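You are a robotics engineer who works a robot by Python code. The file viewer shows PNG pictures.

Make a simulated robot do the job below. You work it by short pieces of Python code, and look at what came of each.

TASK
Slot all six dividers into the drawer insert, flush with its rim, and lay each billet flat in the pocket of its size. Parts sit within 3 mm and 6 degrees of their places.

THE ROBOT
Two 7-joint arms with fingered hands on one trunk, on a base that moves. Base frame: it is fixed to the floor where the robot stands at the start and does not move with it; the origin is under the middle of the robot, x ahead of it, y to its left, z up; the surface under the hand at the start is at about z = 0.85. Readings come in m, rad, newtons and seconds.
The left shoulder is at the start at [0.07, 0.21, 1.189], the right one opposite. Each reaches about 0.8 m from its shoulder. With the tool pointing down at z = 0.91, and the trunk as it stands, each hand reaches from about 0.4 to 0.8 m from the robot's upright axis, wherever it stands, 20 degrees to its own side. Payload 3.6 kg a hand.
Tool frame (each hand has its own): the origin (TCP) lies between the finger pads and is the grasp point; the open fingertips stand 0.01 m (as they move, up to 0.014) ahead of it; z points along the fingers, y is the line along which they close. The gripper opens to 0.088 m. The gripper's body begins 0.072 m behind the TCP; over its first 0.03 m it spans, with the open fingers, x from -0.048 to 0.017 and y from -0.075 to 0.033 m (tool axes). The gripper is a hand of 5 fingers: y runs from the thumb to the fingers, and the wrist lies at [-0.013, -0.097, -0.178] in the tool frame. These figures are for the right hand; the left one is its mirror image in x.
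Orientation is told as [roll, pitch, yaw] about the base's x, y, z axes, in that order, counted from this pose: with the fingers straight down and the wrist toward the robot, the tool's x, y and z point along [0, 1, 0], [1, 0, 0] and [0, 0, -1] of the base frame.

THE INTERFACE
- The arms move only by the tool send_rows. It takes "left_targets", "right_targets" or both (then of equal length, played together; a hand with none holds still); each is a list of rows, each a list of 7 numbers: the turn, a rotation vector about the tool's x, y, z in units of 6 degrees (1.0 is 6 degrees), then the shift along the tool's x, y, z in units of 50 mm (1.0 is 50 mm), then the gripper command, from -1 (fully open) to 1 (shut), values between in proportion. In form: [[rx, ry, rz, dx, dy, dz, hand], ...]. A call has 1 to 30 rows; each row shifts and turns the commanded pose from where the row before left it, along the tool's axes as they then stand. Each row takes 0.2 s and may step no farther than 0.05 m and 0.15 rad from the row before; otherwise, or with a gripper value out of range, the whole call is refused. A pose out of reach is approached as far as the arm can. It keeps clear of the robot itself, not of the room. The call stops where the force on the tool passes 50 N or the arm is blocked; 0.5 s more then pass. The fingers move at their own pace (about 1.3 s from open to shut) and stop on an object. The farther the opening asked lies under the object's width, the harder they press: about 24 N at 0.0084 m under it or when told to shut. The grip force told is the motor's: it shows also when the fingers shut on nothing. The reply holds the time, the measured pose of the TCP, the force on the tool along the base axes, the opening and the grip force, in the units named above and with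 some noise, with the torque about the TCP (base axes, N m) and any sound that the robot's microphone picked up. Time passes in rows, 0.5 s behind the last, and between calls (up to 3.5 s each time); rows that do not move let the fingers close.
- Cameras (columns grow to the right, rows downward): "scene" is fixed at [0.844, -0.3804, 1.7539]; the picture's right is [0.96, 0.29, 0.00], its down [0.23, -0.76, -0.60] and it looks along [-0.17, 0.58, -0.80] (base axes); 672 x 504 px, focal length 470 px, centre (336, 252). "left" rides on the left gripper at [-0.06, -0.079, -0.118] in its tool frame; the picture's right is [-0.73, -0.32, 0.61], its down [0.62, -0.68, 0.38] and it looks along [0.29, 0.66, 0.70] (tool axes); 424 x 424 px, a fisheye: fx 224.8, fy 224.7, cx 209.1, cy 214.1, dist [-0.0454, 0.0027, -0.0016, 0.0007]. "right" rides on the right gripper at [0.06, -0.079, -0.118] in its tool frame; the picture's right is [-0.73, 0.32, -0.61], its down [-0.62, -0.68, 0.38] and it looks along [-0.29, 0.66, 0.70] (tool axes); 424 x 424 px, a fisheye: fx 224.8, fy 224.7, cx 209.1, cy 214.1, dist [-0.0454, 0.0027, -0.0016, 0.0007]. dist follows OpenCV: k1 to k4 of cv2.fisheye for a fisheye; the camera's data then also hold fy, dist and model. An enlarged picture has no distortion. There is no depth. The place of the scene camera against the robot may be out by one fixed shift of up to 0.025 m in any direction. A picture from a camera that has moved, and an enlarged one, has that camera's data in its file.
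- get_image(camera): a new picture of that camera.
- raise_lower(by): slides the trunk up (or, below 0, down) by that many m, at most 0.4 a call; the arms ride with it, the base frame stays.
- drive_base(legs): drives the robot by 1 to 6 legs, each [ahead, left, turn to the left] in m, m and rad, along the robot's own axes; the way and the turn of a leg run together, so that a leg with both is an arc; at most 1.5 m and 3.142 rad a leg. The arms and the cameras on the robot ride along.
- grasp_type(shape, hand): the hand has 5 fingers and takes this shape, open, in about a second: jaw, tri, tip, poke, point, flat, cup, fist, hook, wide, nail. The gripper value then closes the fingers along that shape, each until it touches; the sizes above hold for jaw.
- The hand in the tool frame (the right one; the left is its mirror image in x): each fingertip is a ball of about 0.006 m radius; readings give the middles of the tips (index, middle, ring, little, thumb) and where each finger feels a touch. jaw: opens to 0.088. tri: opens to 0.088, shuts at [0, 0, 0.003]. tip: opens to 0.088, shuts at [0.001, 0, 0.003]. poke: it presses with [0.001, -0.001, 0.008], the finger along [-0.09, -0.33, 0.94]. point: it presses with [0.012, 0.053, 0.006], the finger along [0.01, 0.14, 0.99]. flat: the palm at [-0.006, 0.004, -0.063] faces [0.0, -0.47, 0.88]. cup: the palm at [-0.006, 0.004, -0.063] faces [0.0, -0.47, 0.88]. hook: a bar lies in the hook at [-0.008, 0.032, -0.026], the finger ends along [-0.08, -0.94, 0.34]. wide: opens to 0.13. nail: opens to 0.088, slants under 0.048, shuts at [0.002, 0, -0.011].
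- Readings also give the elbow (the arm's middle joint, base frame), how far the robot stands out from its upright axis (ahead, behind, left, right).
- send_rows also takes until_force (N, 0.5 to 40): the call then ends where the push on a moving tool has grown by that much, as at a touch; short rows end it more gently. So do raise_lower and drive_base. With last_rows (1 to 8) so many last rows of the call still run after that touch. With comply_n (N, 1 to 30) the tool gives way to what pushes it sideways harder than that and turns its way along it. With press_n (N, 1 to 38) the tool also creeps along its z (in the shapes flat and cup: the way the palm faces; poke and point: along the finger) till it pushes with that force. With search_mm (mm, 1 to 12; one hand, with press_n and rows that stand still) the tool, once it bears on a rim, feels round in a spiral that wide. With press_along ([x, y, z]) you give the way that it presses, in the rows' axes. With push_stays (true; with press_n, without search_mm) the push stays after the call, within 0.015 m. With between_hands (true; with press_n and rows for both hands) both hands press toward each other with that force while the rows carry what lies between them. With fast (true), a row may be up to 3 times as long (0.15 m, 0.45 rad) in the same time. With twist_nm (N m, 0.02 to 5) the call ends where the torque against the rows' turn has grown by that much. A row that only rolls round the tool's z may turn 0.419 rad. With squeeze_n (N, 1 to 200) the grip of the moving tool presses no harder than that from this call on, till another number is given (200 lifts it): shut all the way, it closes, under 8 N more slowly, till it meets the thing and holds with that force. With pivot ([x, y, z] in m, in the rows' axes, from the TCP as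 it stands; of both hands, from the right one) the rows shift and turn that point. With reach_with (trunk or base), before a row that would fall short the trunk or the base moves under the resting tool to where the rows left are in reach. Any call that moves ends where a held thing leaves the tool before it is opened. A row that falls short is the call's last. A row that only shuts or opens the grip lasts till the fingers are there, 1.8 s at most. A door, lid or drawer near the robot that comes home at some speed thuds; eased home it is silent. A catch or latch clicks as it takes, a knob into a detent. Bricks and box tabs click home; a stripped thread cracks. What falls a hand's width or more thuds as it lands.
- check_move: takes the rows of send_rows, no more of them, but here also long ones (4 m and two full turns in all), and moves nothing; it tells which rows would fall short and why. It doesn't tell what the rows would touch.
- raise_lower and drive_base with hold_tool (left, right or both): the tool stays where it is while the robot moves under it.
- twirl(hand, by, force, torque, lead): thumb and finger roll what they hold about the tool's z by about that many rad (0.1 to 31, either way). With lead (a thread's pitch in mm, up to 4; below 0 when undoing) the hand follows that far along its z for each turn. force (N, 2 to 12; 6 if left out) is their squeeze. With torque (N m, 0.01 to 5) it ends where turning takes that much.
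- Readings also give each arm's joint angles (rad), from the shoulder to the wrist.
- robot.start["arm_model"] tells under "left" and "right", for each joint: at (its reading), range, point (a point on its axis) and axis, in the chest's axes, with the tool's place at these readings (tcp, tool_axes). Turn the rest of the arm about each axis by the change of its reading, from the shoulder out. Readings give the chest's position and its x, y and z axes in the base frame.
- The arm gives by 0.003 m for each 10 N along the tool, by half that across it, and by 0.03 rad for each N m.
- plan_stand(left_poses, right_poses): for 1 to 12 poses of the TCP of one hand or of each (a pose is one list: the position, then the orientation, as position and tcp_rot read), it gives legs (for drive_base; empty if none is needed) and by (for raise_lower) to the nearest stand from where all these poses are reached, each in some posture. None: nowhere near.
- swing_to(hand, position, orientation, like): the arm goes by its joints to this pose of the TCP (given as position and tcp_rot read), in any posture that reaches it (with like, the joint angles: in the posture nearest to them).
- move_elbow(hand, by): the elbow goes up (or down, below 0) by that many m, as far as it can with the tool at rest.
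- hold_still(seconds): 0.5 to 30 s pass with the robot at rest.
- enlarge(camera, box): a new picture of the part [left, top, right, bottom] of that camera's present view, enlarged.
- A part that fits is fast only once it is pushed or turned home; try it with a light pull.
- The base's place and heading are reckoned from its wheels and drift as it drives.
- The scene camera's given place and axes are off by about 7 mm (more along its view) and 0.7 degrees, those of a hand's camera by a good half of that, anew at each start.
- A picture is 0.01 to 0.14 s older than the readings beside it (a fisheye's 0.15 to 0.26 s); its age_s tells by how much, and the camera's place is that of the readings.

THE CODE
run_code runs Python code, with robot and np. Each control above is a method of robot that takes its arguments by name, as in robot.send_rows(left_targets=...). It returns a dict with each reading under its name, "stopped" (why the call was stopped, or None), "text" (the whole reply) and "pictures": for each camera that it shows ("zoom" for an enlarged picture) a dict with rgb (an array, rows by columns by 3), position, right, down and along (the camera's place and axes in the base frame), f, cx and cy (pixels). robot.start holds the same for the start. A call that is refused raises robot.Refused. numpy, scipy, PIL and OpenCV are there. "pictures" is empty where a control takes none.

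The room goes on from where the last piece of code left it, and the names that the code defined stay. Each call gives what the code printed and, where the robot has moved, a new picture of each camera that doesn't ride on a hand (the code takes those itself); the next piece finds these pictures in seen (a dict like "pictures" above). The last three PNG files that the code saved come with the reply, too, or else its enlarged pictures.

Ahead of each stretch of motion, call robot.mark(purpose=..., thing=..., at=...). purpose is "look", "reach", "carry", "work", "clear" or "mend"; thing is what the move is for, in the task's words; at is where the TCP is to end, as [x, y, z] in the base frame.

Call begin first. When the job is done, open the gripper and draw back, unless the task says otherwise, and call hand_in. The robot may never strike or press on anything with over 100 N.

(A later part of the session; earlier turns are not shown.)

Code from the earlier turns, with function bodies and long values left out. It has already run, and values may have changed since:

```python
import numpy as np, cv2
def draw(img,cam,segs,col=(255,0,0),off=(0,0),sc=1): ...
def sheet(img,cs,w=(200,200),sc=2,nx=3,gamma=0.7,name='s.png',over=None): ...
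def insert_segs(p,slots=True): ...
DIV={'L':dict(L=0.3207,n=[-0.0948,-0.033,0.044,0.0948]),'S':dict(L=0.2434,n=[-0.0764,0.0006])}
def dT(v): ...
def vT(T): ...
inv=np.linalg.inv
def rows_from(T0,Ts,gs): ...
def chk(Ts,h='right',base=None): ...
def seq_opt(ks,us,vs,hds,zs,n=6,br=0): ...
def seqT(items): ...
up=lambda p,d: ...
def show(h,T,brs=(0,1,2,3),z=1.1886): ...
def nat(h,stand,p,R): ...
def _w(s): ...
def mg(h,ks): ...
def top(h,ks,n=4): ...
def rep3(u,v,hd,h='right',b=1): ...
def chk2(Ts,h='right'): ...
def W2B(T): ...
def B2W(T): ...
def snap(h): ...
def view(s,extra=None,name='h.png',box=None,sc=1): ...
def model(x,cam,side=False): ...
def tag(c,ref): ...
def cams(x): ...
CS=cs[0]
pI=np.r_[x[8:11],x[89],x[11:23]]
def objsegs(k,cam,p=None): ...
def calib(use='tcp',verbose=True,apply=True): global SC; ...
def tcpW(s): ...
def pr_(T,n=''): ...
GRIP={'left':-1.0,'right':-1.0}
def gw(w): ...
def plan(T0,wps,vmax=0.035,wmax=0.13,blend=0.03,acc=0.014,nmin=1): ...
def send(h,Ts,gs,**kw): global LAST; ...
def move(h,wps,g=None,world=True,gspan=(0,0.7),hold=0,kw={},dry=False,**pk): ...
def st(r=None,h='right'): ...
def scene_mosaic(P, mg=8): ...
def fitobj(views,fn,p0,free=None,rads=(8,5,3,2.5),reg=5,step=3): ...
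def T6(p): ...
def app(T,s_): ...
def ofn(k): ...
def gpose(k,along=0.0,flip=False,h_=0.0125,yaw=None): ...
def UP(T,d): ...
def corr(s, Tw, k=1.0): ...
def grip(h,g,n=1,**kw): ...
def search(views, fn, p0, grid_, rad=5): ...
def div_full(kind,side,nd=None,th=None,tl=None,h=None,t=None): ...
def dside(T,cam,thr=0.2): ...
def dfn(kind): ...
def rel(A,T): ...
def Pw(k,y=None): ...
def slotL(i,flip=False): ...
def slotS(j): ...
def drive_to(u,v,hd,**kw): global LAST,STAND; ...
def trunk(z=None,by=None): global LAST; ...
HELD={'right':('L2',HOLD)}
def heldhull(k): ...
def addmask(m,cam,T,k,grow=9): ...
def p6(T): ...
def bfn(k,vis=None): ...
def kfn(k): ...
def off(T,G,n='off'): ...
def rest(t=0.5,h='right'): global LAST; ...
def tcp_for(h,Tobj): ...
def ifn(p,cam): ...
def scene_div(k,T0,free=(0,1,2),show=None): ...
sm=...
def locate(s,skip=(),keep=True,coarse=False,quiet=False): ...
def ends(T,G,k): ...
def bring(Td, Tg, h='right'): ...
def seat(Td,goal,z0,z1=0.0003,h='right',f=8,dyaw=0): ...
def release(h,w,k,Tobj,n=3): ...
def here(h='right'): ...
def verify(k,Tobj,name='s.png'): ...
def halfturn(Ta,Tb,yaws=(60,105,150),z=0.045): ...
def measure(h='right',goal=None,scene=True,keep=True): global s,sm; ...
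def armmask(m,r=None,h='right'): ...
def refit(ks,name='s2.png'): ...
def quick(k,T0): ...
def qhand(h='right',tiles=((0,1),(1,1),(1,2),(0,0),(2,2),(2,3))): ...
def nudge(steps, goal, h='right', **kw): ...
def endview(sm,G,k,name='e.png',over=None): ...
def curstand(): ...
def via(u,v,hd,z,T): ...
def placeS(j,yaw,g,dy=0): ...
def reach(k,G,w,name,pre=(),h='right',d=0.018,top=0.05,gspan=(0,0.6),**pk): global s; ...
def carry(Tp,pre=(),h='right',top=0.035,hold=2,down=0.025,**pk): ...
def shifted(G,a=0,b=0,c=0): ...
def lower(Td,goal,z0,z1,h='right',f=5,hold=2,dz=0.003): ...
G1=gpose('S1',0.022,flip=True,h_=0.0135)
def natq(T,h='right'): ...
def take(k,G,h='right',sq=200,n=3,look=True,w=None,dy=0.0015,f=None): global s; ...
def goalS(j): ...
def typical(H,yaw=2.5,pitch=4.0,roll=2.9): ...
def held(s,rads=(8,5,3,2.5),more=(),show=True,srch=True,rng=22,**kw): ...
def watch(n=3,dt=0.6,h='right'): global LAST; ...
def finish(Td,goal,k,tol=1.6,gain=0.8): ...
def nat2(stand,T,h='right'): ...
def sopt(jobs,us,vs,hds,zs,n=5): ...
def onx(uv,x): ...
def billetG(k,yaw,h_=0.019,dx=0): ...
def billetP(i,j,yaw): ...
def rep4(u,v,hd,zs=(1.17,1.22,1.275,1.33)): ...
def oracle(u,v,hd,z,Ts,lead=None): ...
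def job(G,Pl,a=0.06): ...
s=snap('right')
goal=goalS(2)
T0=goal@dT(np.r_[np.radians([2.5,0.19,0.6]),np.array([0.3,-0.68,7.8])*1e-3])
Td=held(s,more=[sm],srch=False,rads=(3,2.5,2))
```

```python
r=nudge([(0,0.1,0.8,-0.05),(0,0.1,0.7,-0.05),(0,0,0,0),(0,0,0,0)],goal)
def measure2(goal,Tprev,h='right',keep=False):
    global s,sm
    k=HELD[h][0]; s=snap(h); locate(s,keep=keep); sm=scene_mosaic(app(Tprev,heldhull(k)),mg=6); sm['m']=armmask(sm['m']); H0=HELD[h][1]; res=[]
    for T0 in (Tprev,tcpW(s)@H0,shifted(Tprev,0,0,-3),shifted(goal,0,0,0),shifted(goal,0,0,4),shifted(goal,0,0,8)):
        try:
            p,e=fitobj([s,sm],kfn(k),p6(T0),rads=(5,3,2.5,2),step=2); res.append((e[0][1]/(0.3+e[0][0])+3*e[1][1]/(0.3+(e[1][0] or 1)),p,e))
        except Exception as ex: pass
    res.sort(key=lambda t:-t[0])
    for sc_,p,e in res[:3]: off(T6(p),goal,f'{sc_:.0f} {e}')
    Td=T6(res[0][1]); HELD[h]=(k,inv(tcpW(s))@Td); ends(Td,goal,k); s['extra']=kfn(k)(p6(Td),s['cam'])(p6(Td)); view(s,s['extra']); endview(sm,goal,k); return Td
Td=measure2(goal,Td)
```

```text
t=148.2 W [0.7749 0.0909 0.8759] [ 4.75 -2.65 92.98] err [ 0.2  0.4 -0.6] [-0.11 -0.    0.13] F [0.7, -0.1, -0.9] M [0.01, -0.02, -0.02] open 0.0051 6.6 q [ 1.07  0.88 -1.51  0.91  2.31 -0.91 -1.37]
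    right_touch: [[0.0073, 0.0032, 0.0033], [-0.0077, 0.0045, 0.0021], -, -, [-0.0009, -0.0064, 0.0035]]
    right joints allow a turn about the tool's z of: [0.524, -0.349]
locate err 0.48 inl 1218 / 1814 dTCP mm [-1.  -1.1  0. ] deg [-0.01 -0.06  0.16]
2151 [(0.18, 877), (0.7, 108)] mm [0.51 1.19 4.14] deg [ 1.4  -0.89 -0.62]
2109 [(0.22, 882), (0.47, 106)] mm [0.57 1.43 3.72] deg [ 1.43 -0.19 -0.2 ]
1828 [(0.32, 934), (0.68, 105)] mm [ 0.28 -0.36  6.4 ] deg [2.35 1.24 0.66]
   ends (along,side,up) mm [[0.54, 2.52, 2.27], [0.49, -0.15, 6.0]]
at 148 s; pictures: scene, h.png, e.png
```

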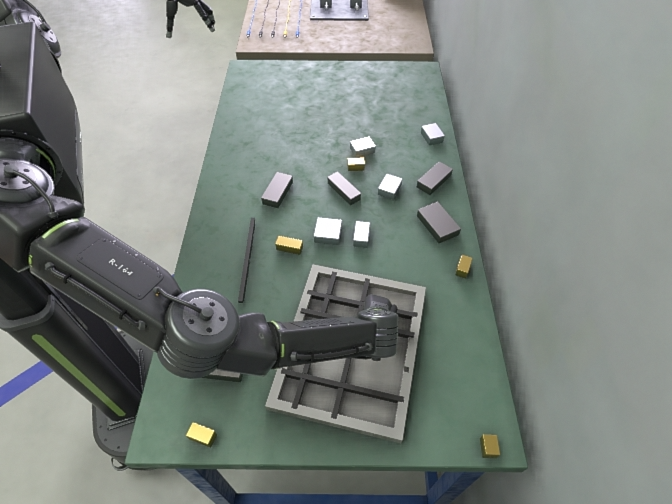

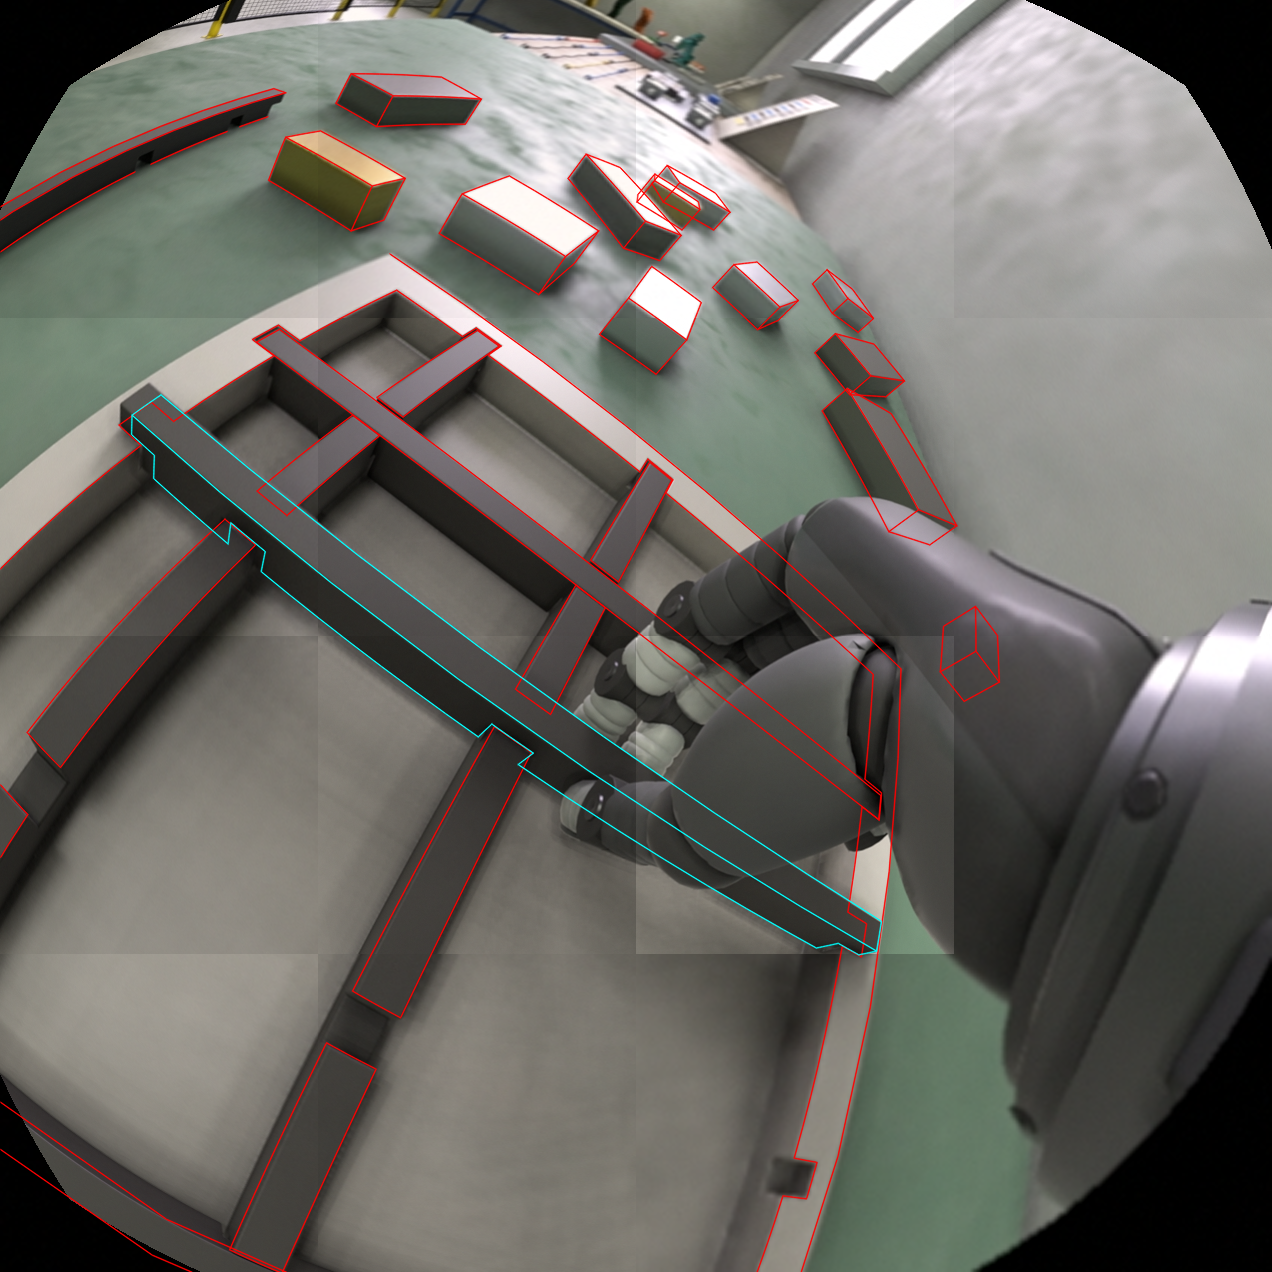

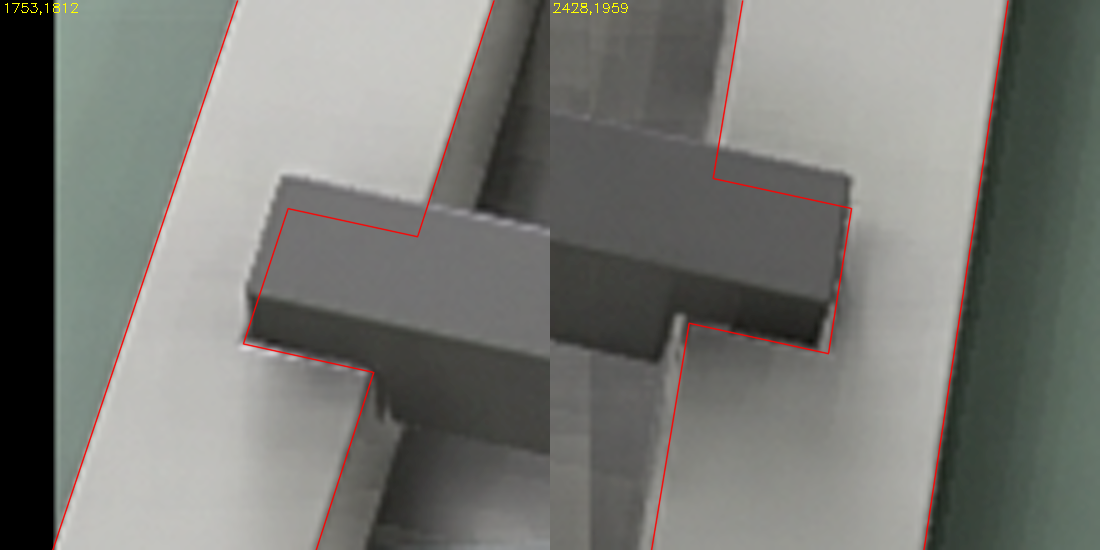

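```python
def refitD(goal,a,b,c,roll,pitch,yaw,rads=(3,2.5,2)):
    k=HELD['right'][0]; T0=goal@dT(np.r_[np.radians([roll,pitch,yaw]),np.array([a,b,c])*1e-3])
    HELD['right']=(k,inv(tcpW(s))@T0)
    Td=held(s,more=[sm],srch=False,rads=rads,show=False); off(Td,goal); ends(Td,goal,k)
    L=DIV[k[0]]['L']; cs=CS.proj(app(goal,np.array([[-L/2,0,0],[L/2,0,0]])))
    def ov(a_,o_,sc):
        draw(a_,CS,insert_segs(pI),off=o_,sc=sc); draw(a_,CS,kfn(k)(p6(Td),CS)(p6(Td)),(0,255,255),off=o_,sc=sc)
    sheet(sm['im'],cs,w=(110,110),sc=5,nx=2,gamma=0.7,name='e.png',over=ov)
    view(s,s['extra'],name='h2.png',box=(80,340,600,820),sc=2); return Td
Td=refitD(goal,-0.3,-0.7,7.9,1.5,0.1,0.1)
```

```text
held S2 [(0.3, 951), (1.03, 105)] slip mm [ 0.4 -0.4 -0.4] deg [1.02 0.48 0.16] | in hand [22.8 -0.9 -0.4] [  -0.13   -4.1  -179.85]
off mm [ 0.09 -1.06  7.5 ] deg [2.52 0.58 0.26]
   ends (along,side,up) mm [[0.1, -1.65, 8.72], [0.08, -0.47, 6.29]]
at 148 s; pictures: e.png, h2.png
```

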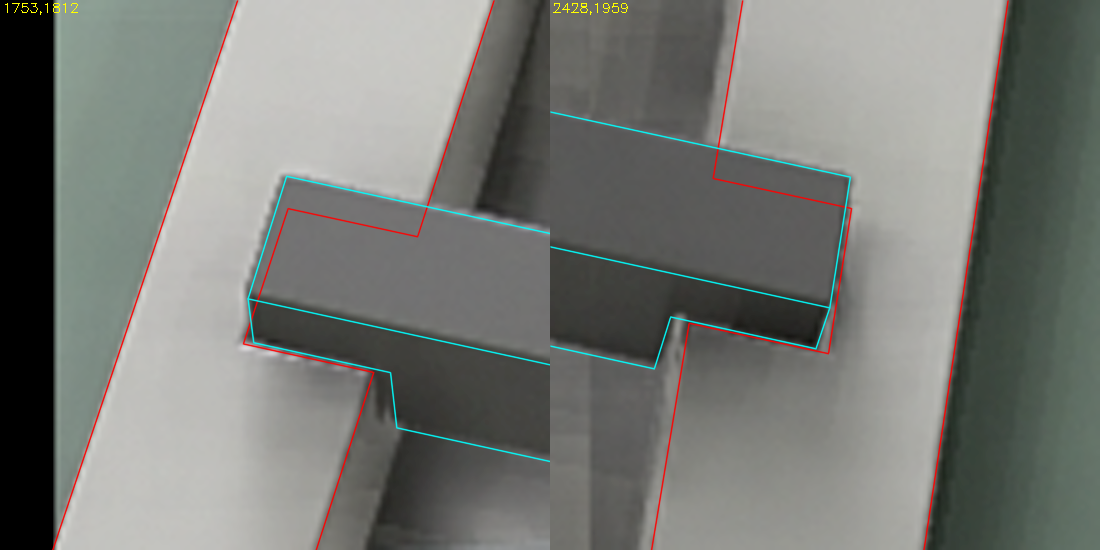

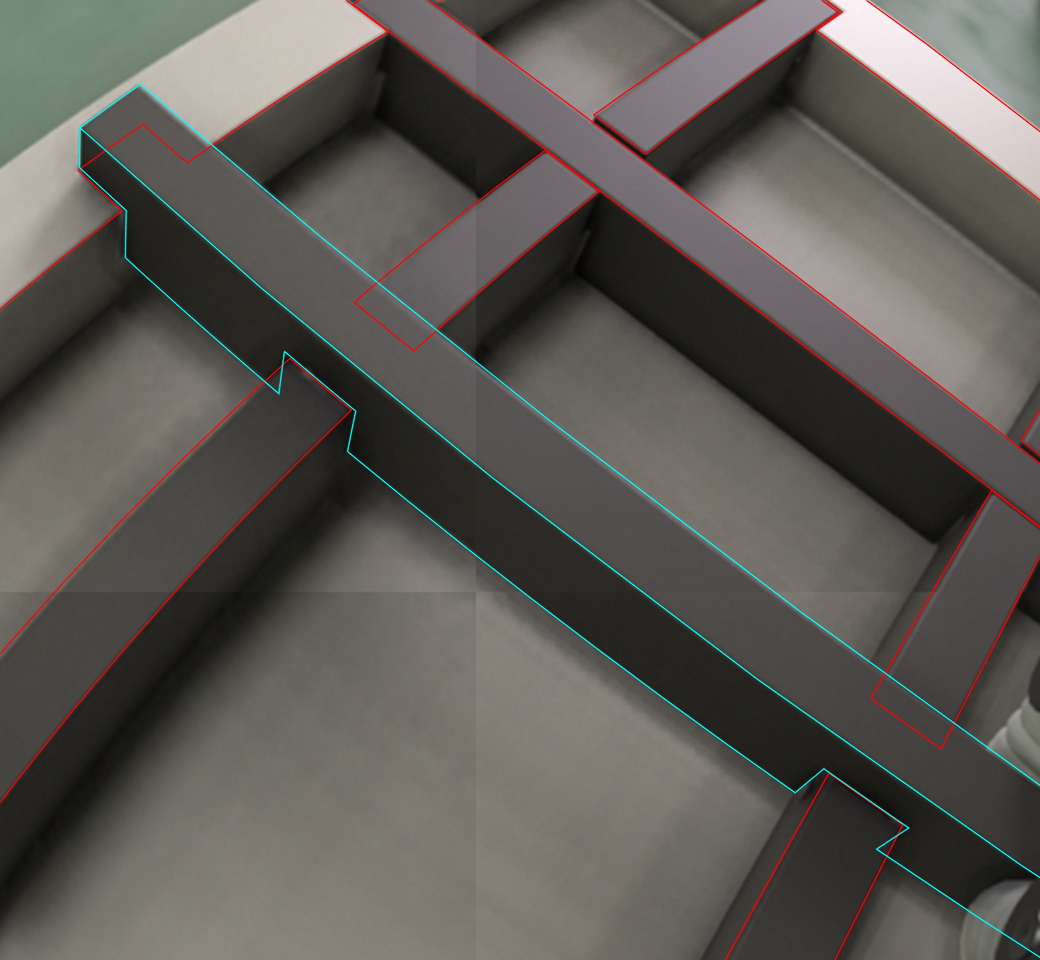

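```python
r=nudge([(0,0.6,0,-0.15),(0,0.5,0,-0.12),(0,0,0,0),(0,0,-1.2,0),(0,0,-1.5,0),(0,0,-1.7,0),(0,0,-1.7,0),(0,0,-1.7,0),(0,0,0,0)],goal,until_force=4)
s=snap('right'); locate(s,keep=False); sm=scene_mosaic(app(Td,heldhull('S2')),mg=6); sm['m']=armmask(sm['m']); view(s); endview(sm,goal,'S2'); pr_(tcpW(s))
```

```text
STOPPED: stopped in row 8 (right hand): the force on the tool changed by as much as was asked; the commanded pose now lies on the row's line, as far along as the tool got
t=150.3 W [0.7736 0.0924 0.8744] [ 4.75 -2.65 92.98] err [0. 0. 0.] [ 0. -0.  0.] F [0.4, -1.6, 1.0] M [0.0, 0.0, -0.04] open 0.0043 7.2 q [ 1.07  0.87 -1.5   0.9   2.3  -0.91 -1.37]
    right_touch: [[0.0076, 0.0036, 0.0039], [-0.0074, 0.0028, 0.0025], -, -, [-0.0002, -0.007, 0.0034]]
    right joints allow a turn about the tool's z of: [0.524, -0.349]
    stopped in row 8 (right hand): the force on the tool changed by as much as was asked; the commanded pose now lies on the row's line, as far along as the tool got
locate err 0.49 inl 1215 / 1857 dTCP mm [ 0.  -0.4  0.2] deg [ 0.03 -0.04  0.14]
 [0.7737 0.092  0.8746] [ 4.7  -2.68 93.11]
at 150 s; pictures: scene, h.png, e.png
```

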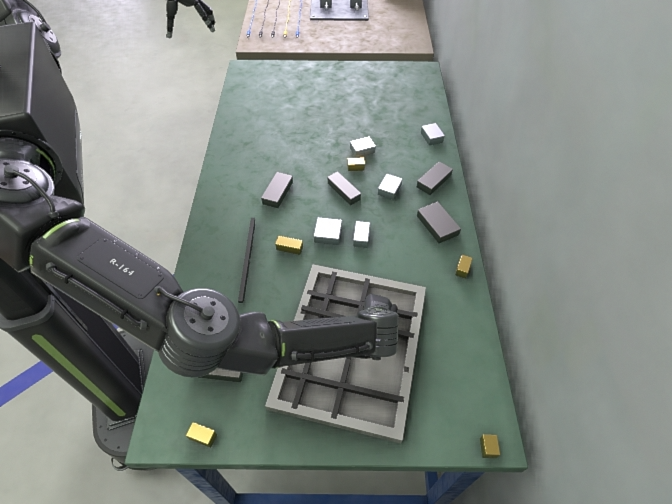

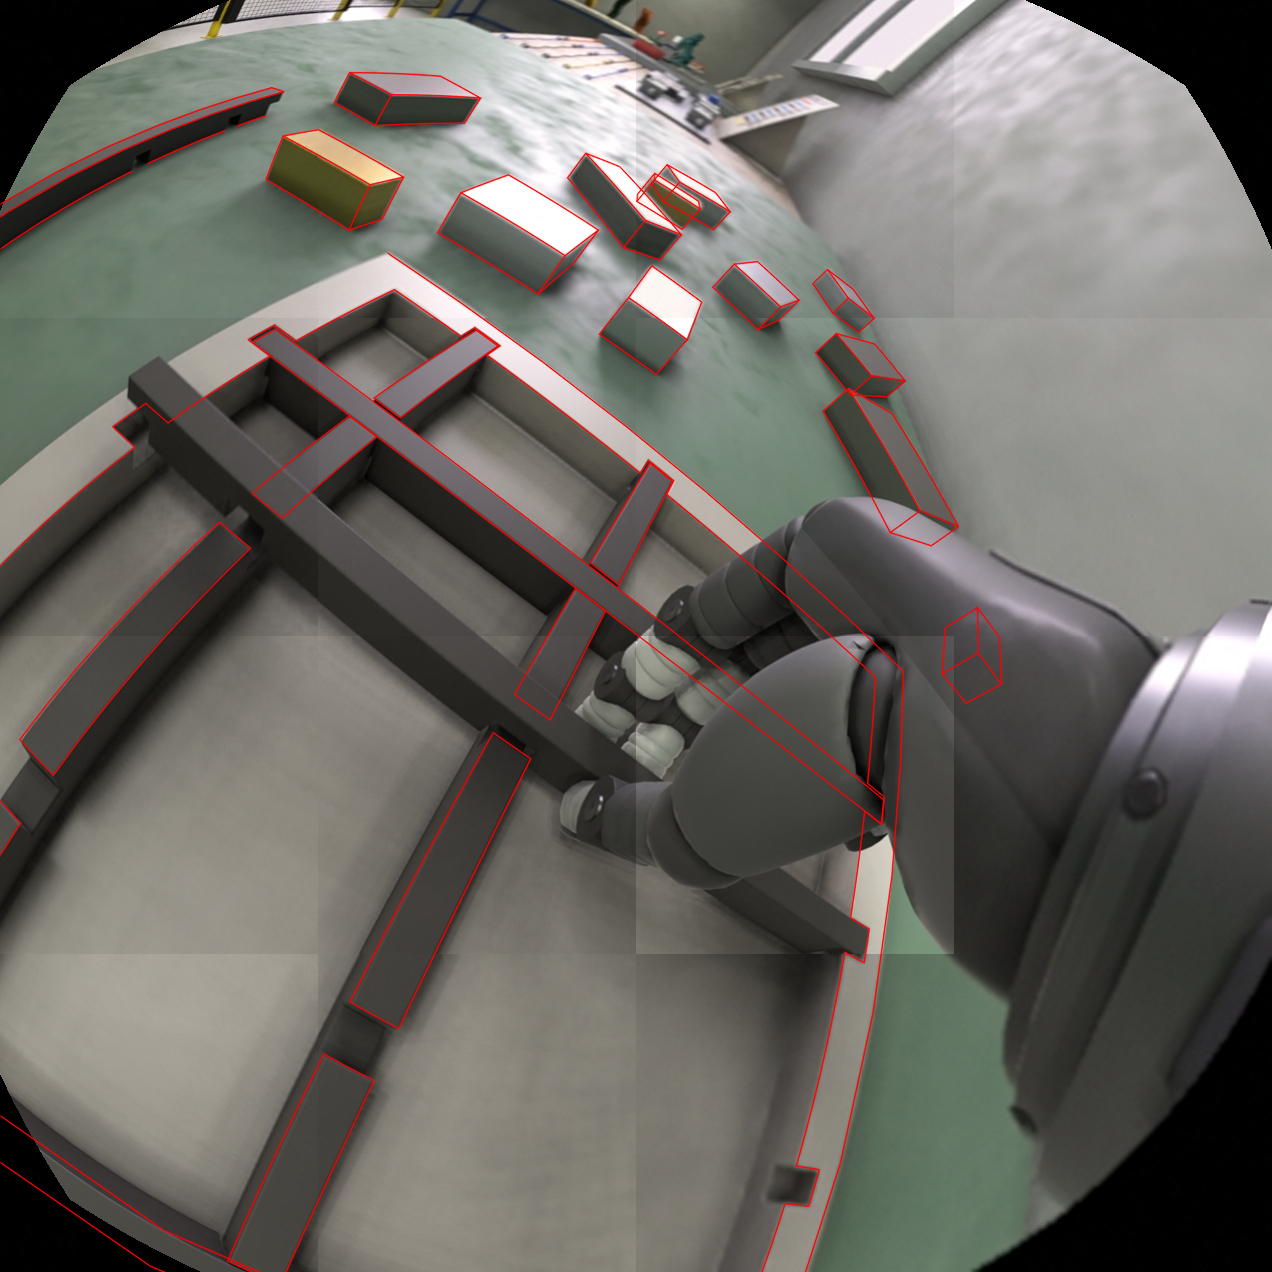

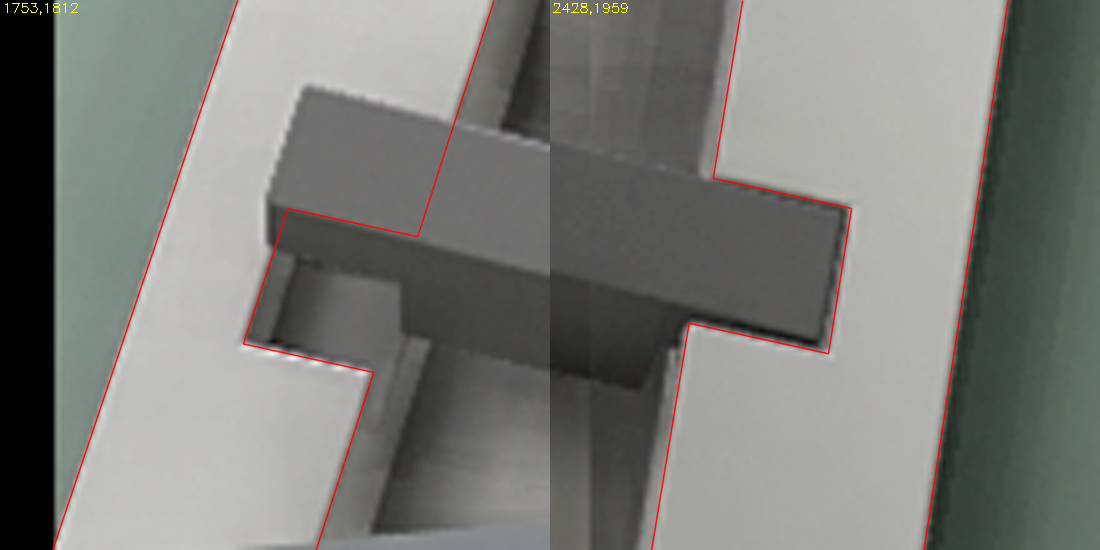

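```python
best=[]
for side in (0.5,2):
  for pit in (3,4):
    for yw in (-0.5,-1.5):
      T0=goal@dT(np.r_[np.radians([1,pit,yw]),np.array([0,side,7.8])*1e-3])
      try:
        p,e=fitobj([s,sm],kfn('S2'),p6(T0),rads=(8,5,3,2.5,2),step=2); off(T6(p),goal,str(e)); best.append((e[0][1]/(0.3+e[0][0])+3*e[1][1]/(0.3+e[1][0]),p))
      except Exception as ex: print(ex)
p=max(best,key=lambda t:t[0])[1]; d=vT(inv(goal)@T6(p))
Td=refitD(goal,*(d[3:]*1e3),*np.degrees(d[:3]))
```

```text
[(0.26, 935), (0.77, 115)] mm [0.3  1.15 7.84] deg [ 3.04  3.52 -0.67]
[(0.26, 935), (0.77, 115)] mm [0.3  1.15 7.84] deg [ 3.04  3.52 -0.67]
[(0.26, 935), (0.77, 115)] mm [0.3  1.15 7.84] deg [ 3.04  3.52 -0.67]
[(0.27, 935), (0.77, 115)] mm [0.3  1.15 7.84] deg [ 3.04  3.52 -0.67]
[(0.26, 935), (0.77, 115)] mm [0.3  1.15 7.84] deg [ 3.04  3.52 -0.67]
[(0.26, 935), (0.77, 115)] mm [0.3  1.15 7.84] deg [ 3.04  3.52 -0.67]
[(0.26, 935), (0.77, 115)] mm [0.3  1.15 7.84] deg [ 3.04  3.52 -0.67]
[(0.26, 935), (0.77, 115)] mm [0.3  1.15 7.84] deg [ 3.04  3.52 -0.67]
held S2 [(0.27, 935), (0.78, 115)] slip mm [ 0. -0. -0.] deg [0. 0. 0.] | in hand [22.5 -0.9 -2.1] [  0.41  -1.2  179.18]
off mm [0.3  1.15 7.84] deg [ 3.04  3.52 -0.67]
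   ends (along,side,up) mm [[0.54, 2.38, 15.33], [0.06, -0.08, 0.35]]
at 150 s; pictures: e.png, h2.png
```

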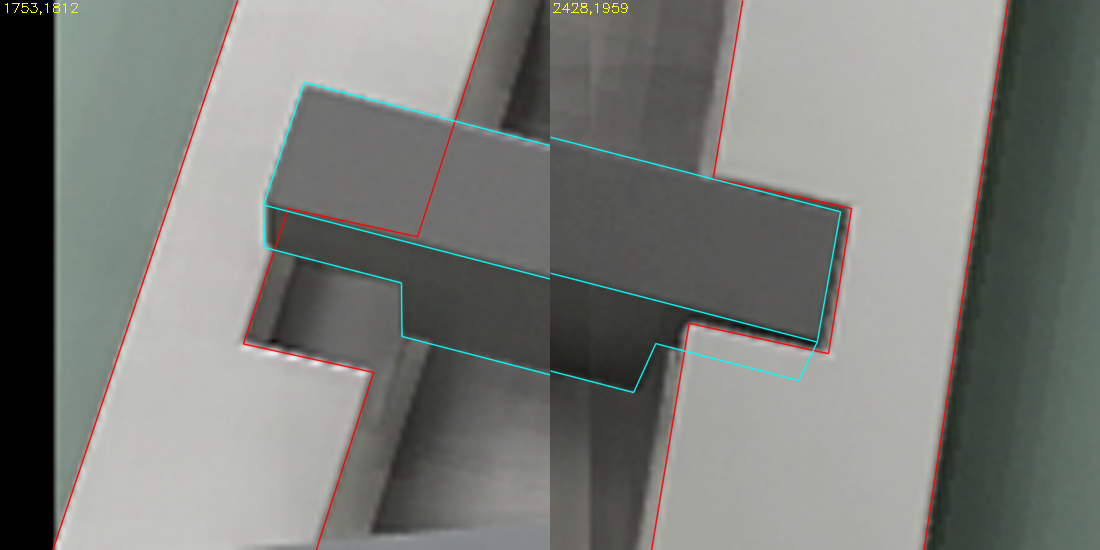

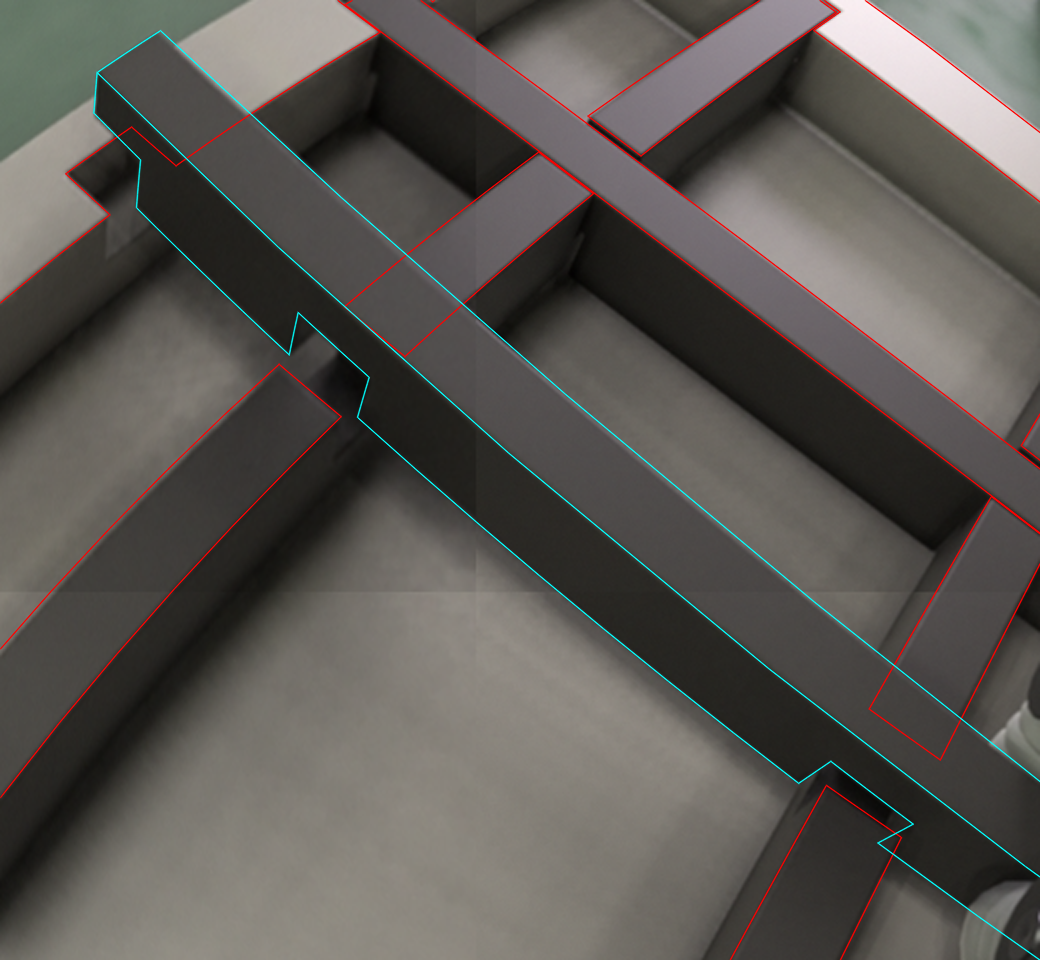

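```python
def nudge2(steps,goal,h='right',**kw):
    # steps: (along, side, up mm, roll, pitch, yaw deg) in the goal's axes
    Ts=[]; T=here(h)
    for a,b,c,r_,p_,y in steps:
        D=goal@dT(np.r_[np.radians([r_,p_,y]),np.array([a,b,c])*1e-3])@inv(goal); T=D@T; Ts.append(W2B(T))
    r=send(h,Ts,[GRIP[h]]*len(Ts),**kw); st(r,h); return r
def lookD(goal,Tprev,guesses):
    global s,sm
    k=HELD['right'][0]; s=snap('right'); locate(s,keep=False); sm=scene_mosaic(app(Tprev,heldhull(k)),mg=8); sm['m']=armmask(sm['m']); best=[]
    for T0 in [Tprev]+[goal@dT(np.r_[np.radians(g[3:]),np.array(g[:3])*1e-3]) for g in guesses]:
        try:
            p,e=fitobj([s,sm],kfn(k),p6(T0),rads=(8,5,3,2.5,2),step=2); off(T6(p),goal,str(e)); best.append((e[0][1]+3*e[1][1],p))
        except Exception as ex: pass
    p=max(best,key=lambda t:t[0])[1]; d=vT(inv(goal)@T6(p)); pr_(tcpW(s),'cam')
    return refitD(goal,*(d[3:]*1e3),*np.degrees(d[:3]))
r=nudge2([(0,-0.4,-0.4,-0.4,-0.2,0.08)]*4+[(0,0,0,0,0,0)]*2,goal)
Td=lookD(goal,Td,[(0,0,6,2,2.5,0),(0,0,4.5,2,2,0),(0,0,2,2,1,0)])
```

```text
t=151.7 W [0.7738 0.0901 0.8715] [ 4.   -0.88 93.15] err [ 0.2 -0.9 -1.6] [-0.18  0.04 -0.17] F [-0.4, 0.8, -0.3] M [-0.01, -0.01, -0.02] open 0.0043 6.9 q [ 1.08  0.87 -1.52  0.92  2.27 -0.89 -1.34]
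    right_touch: [[0.0069, 0.0041, 0.0038], [-0.0086, 0.004, 0.0027], -, -, [0.0003, -0.006, 0.0029]]
    right joints allow a turn about the tool's z of: [0.524, -0.349]
locate err 0.46 inl 1270 / 1875 dTCP mm [-0.4 -0.   1.6] deg [ 0.19 -0.05 -0.08]
[(0.87, 360), (0.59, 103)] mm [0.06 0.67 9.15] deg [-0.12  1.   -1.11]
[(0.5, 327), (1.49, 107)] mm [ 0.07 -1.45  9.12] deg [-1.1   1.    0.32]
[(0.69, 198), (0.43, 98)] mm [3.07 1.72 0.01] deg [4.45 8.   4.23]
[(0.41, 906), (1.6, 92)] mm [ 0.05 -0.61  3.67] deg [-0.17 -1.58  0.05]
cam [0.7735 0.0901 0.873 ] [ 3.94 -1.06 93.07]
held S2 [(0.41, 907), (1.61, 93)] slip mm [ 0. -0.  0.] deg [0.   0.01 0.01] | in hand [22.3 -0.9  0.3] [  -1.23   -5.51 -179.95]
off mm [ 0.05 -0.62  3.68] deg [-0.16 -1.57  0.06]
   ends (along,side,up) mm [[0.1, -0.74, 0.35], [0.01, -0.49, 7.02]]
at 152 s; pictures: scene, e.png, h2.png
```

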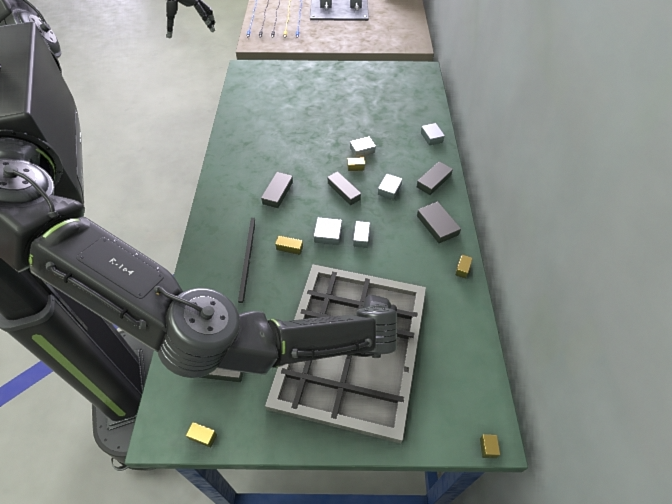

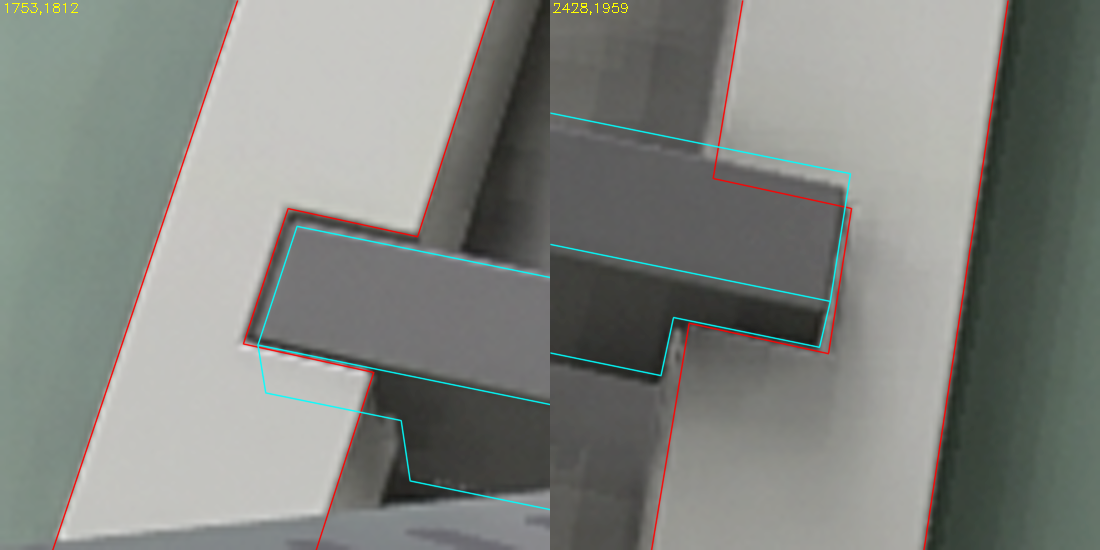

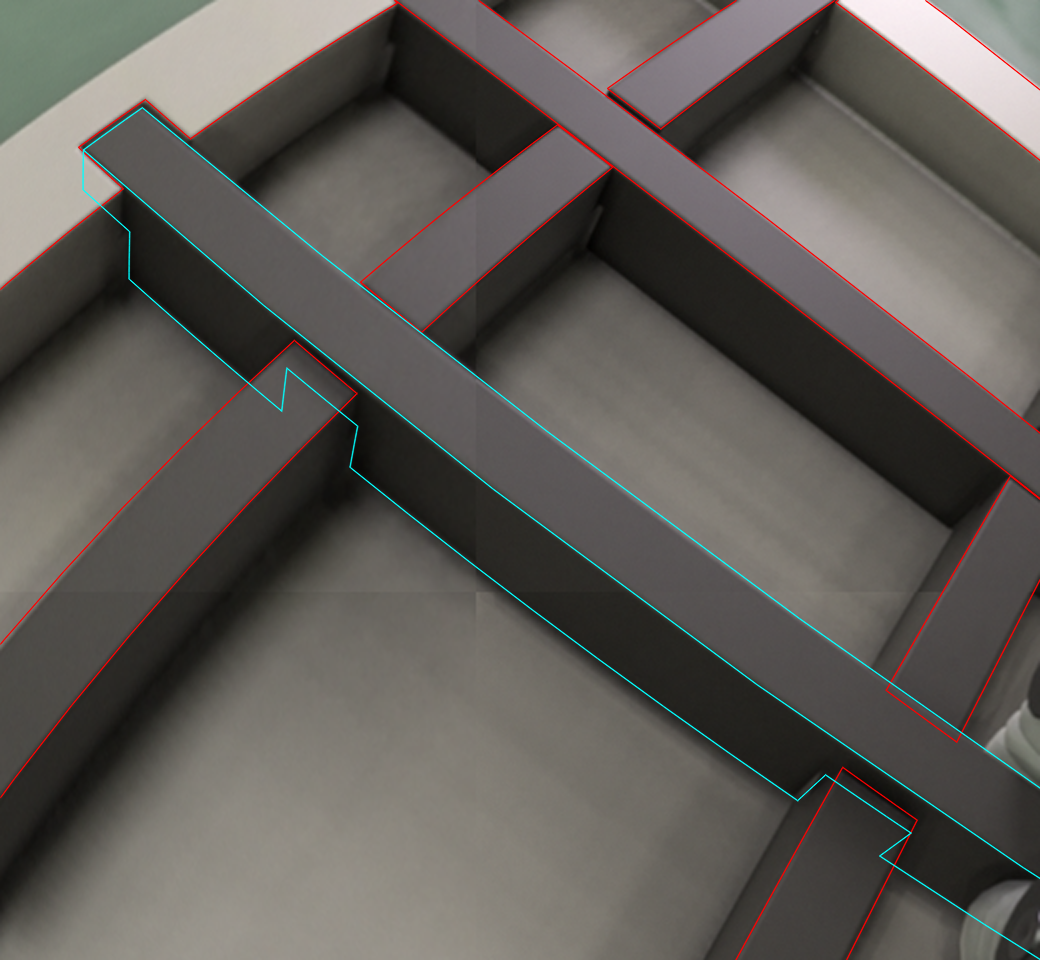

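```python
r=nudge2([(0,0.4,-0.2,0,0,0.1),(0,0,-0.9,0,0.35,0),(0,0,-0.9,0,0.35,0),(0,0,-0.9,0,0.35,0),(0,0,-0.9,0,0.3,0),(0,0,0,0,0,0)],goal,until_force=5)
Td=lookD(goal,Td,[(0,0,0,0,0,0),(0,0,1.5,0,-0.7,0)])
```

```text
t=153.2 W [0.7741 0.0906 0.8686] [ 4.75 -0.7  93.03] err [ 0.5 -0.9 -0.1] [-0.33 -0.57 -0.37] F [0.9, 0.4, 0.2] M [0.0, 0.01, -0.01] open 0.0043 7.0 q [ 1.07  0.85 -1.52  0.88  2.28 -0.91 -1.35]
    right_touch: [[0.0064, 0.0033, 0.0043], [-0.0081, 0.0035, 0.0022], -, -, [0.0004, -0.0054, 0.0033]]
    right joints allow a turn about the tool's z of: [0.524, -0.349]
locate err 0.47 inl 1293 / 1908 dTCP mm [-0.4 -0.2  0.7] deg [0.11 0.02 0.01]
[(0.26, 859), (0.27, 89)] mm [ 0.54  1.4  -2.07] deg [-1.51 -1.31 -0.8 ]
[(0.26, 861), (0.26, 89)] mm [ 0.55  1.38 -2.05] deg [-1.51 -1.29 -0.8 ]
[(0.26, 852), (0.27, 88)] mm [ 0.53  1.35 -2.  ] deg [-1.48 -1.27 -0.79]
cam [0.7738 0.0904 0.8693] [ 4.76 -0.81 93.04]
held S2 [(0.25, 858), (0.27, 84)] slip mm [ 0.2  0.2 -0.3] deg [-0.07 -0.04 -0.02] | in hand [21.7  1.   2.8] [ -2.31  -6.11 179.21]
off mm [ 0.78  1.55 -2.31] deg [-1.58 -1.33 -0.82]
   ends (along,side,up) mm [[0.83, 3.24, -5.15], [0.74, -0.15, 0.53]]
at 153 s; pictures: scene, e.png, h2.png
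```

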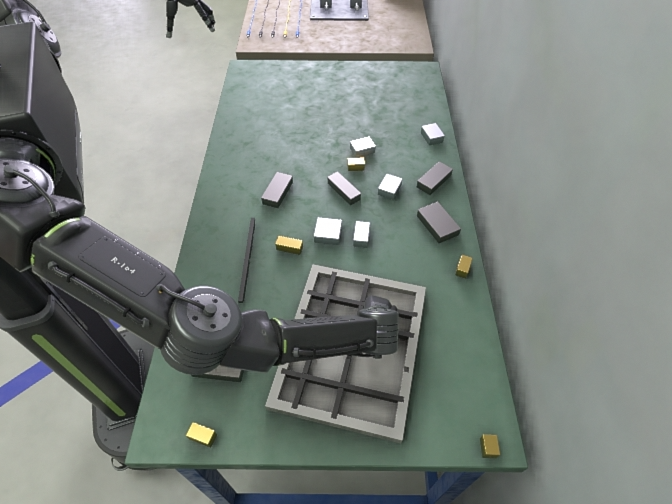

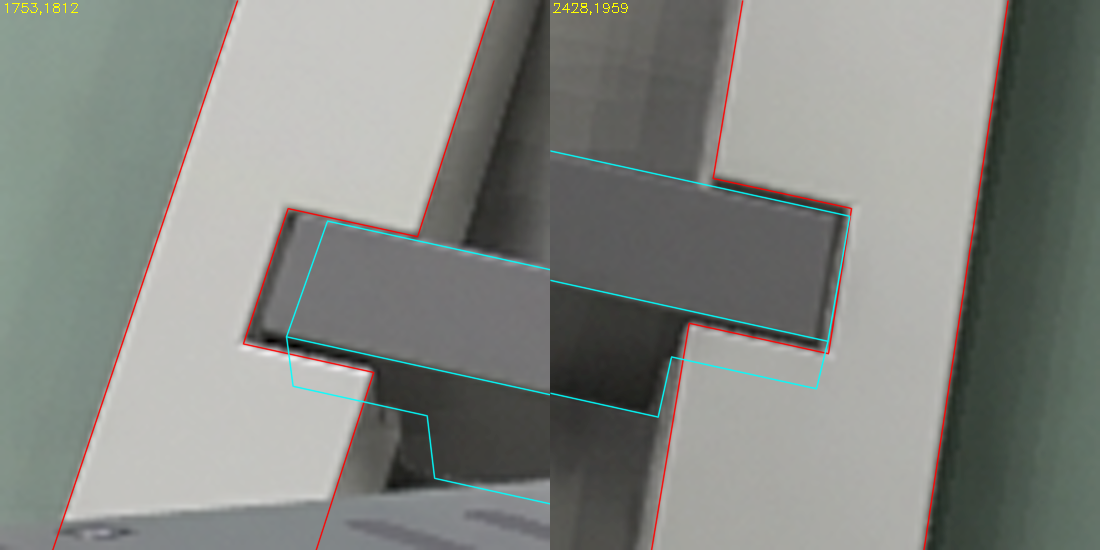

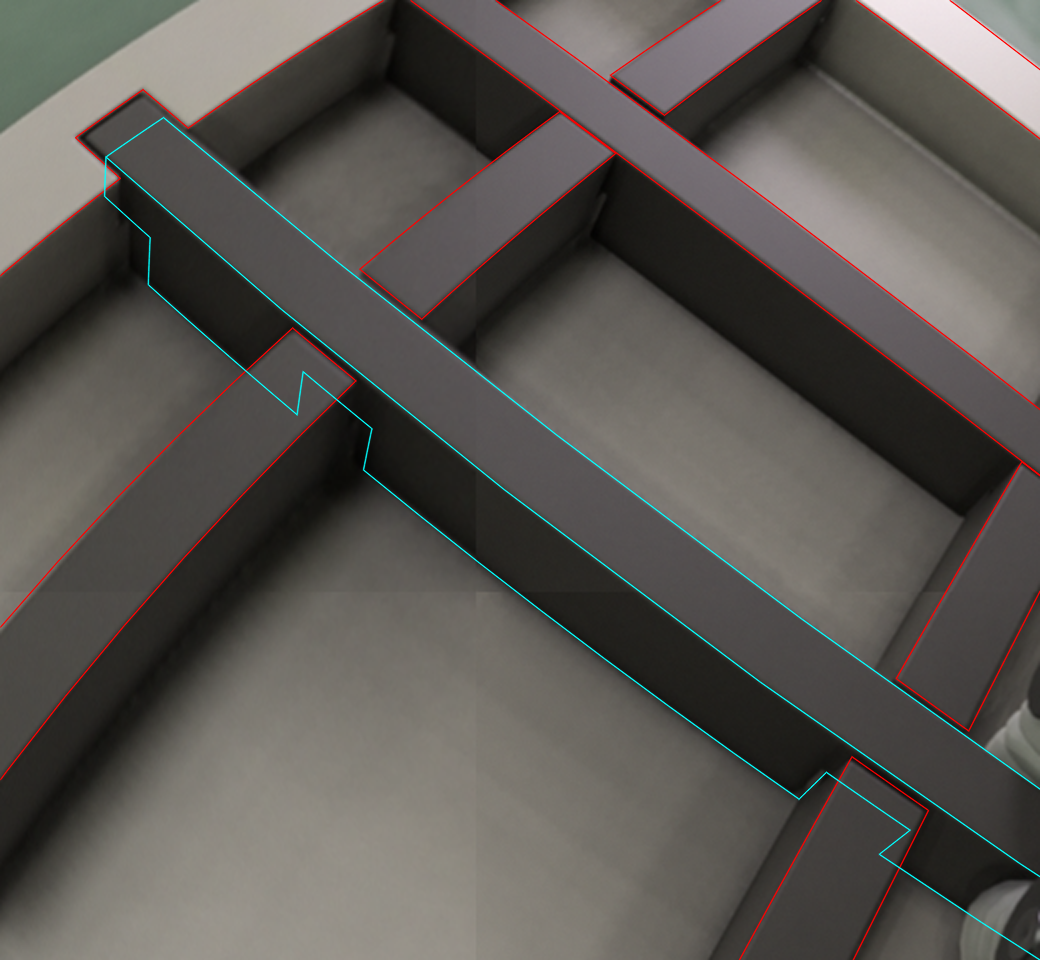

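```python
robot.mark(purpose='clear',thing='divider',at=W2B(UP(here(),0.06))[:3,3].tolist())
release('right',0.022,'S2',goal)
ok=reach('S1',G1,0.026,'divider',pre=[UP(here(),0.06)])
smI=refit(['S2','S3','S4','L1','L2'])
```

```text
t=155.2 W [0.774  0.0906 0.8686] [ 4.75 -0.7  93.03] err [ 0.4 -0.9 -0.1] [-0.33 -0.57 -0.37] F [-0.1, 0.6, 0.4] M [0.01, 0.02, -0.01] open 0.0185 0.0 q [ 1.07  0.85 -1.52  0.88  2.27 -0.91 -1.35]
    right joints allow a turn about the tool's z of: [0.524, -0.349]
t=160.1 W [0.4655 0.1645 0.8785] [-0.27 -0.19 15.86] err [ 1.1 -0.3 -3. ] [-0.21 -0.25 -0.34] F [-0.4, 0.5, -0.2] M [0.02, 0.02, 0.0] open 0.0217 0.1 q [ 1.62  0.16 -2.55  2.22  0.61 -1.41  2.8 ]
    right joints allow a turn about the tool's z of: [0.175, -1.745]
   tips [[0.0071, 0.0191, 0.0036], [-0.0079, 0.0191, 0.0042], [-0.0211, -0.0057, -0.0456], [-0.0297, -0.0069, -0.0521], [0.0006, -0.0199, 0.0027]]
locate err 0.34 inl 1027 / 1425 dTCP mm [-5.   1.9  2.1] deg [-0.09  0.03  0.09]
cam [0.4604 0.1665 0.8806] [-0.35 -0.13 15.94]
goal [0.4643 0.1648 0.8635] [ 0.    0.   16.19]
object moved [ 0.03 -0.01  0.02  0.  ] [(0.1, 555)]
insert shift [-0.07  0.07  0.    0.  ] [(0.11, 2164)]
S2 [(0.36, 675)] mm [ 0.74 -0.02  0.  ] deg [ 0.    0.   -0.12]
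S3 [(0.36, 674)] mm [ 0.77 -0.56  0.  ] deg [ 0.    0.   -0.04]
S4 [(0.33, 740)] mm [0.71 0.31 0.  ] deg [0.   0.   0.17]
L1 [(0.43, 747)] mm [0.02 0.11 0.  ] deg [ 0.    0.   -0.12]
L2 [(0.55, 767)] mm [-0.3   0.28  0.  ] deg [ 0.    0.   -0.15]
at 160 s; pictures: scene, h.png, s2.png
```

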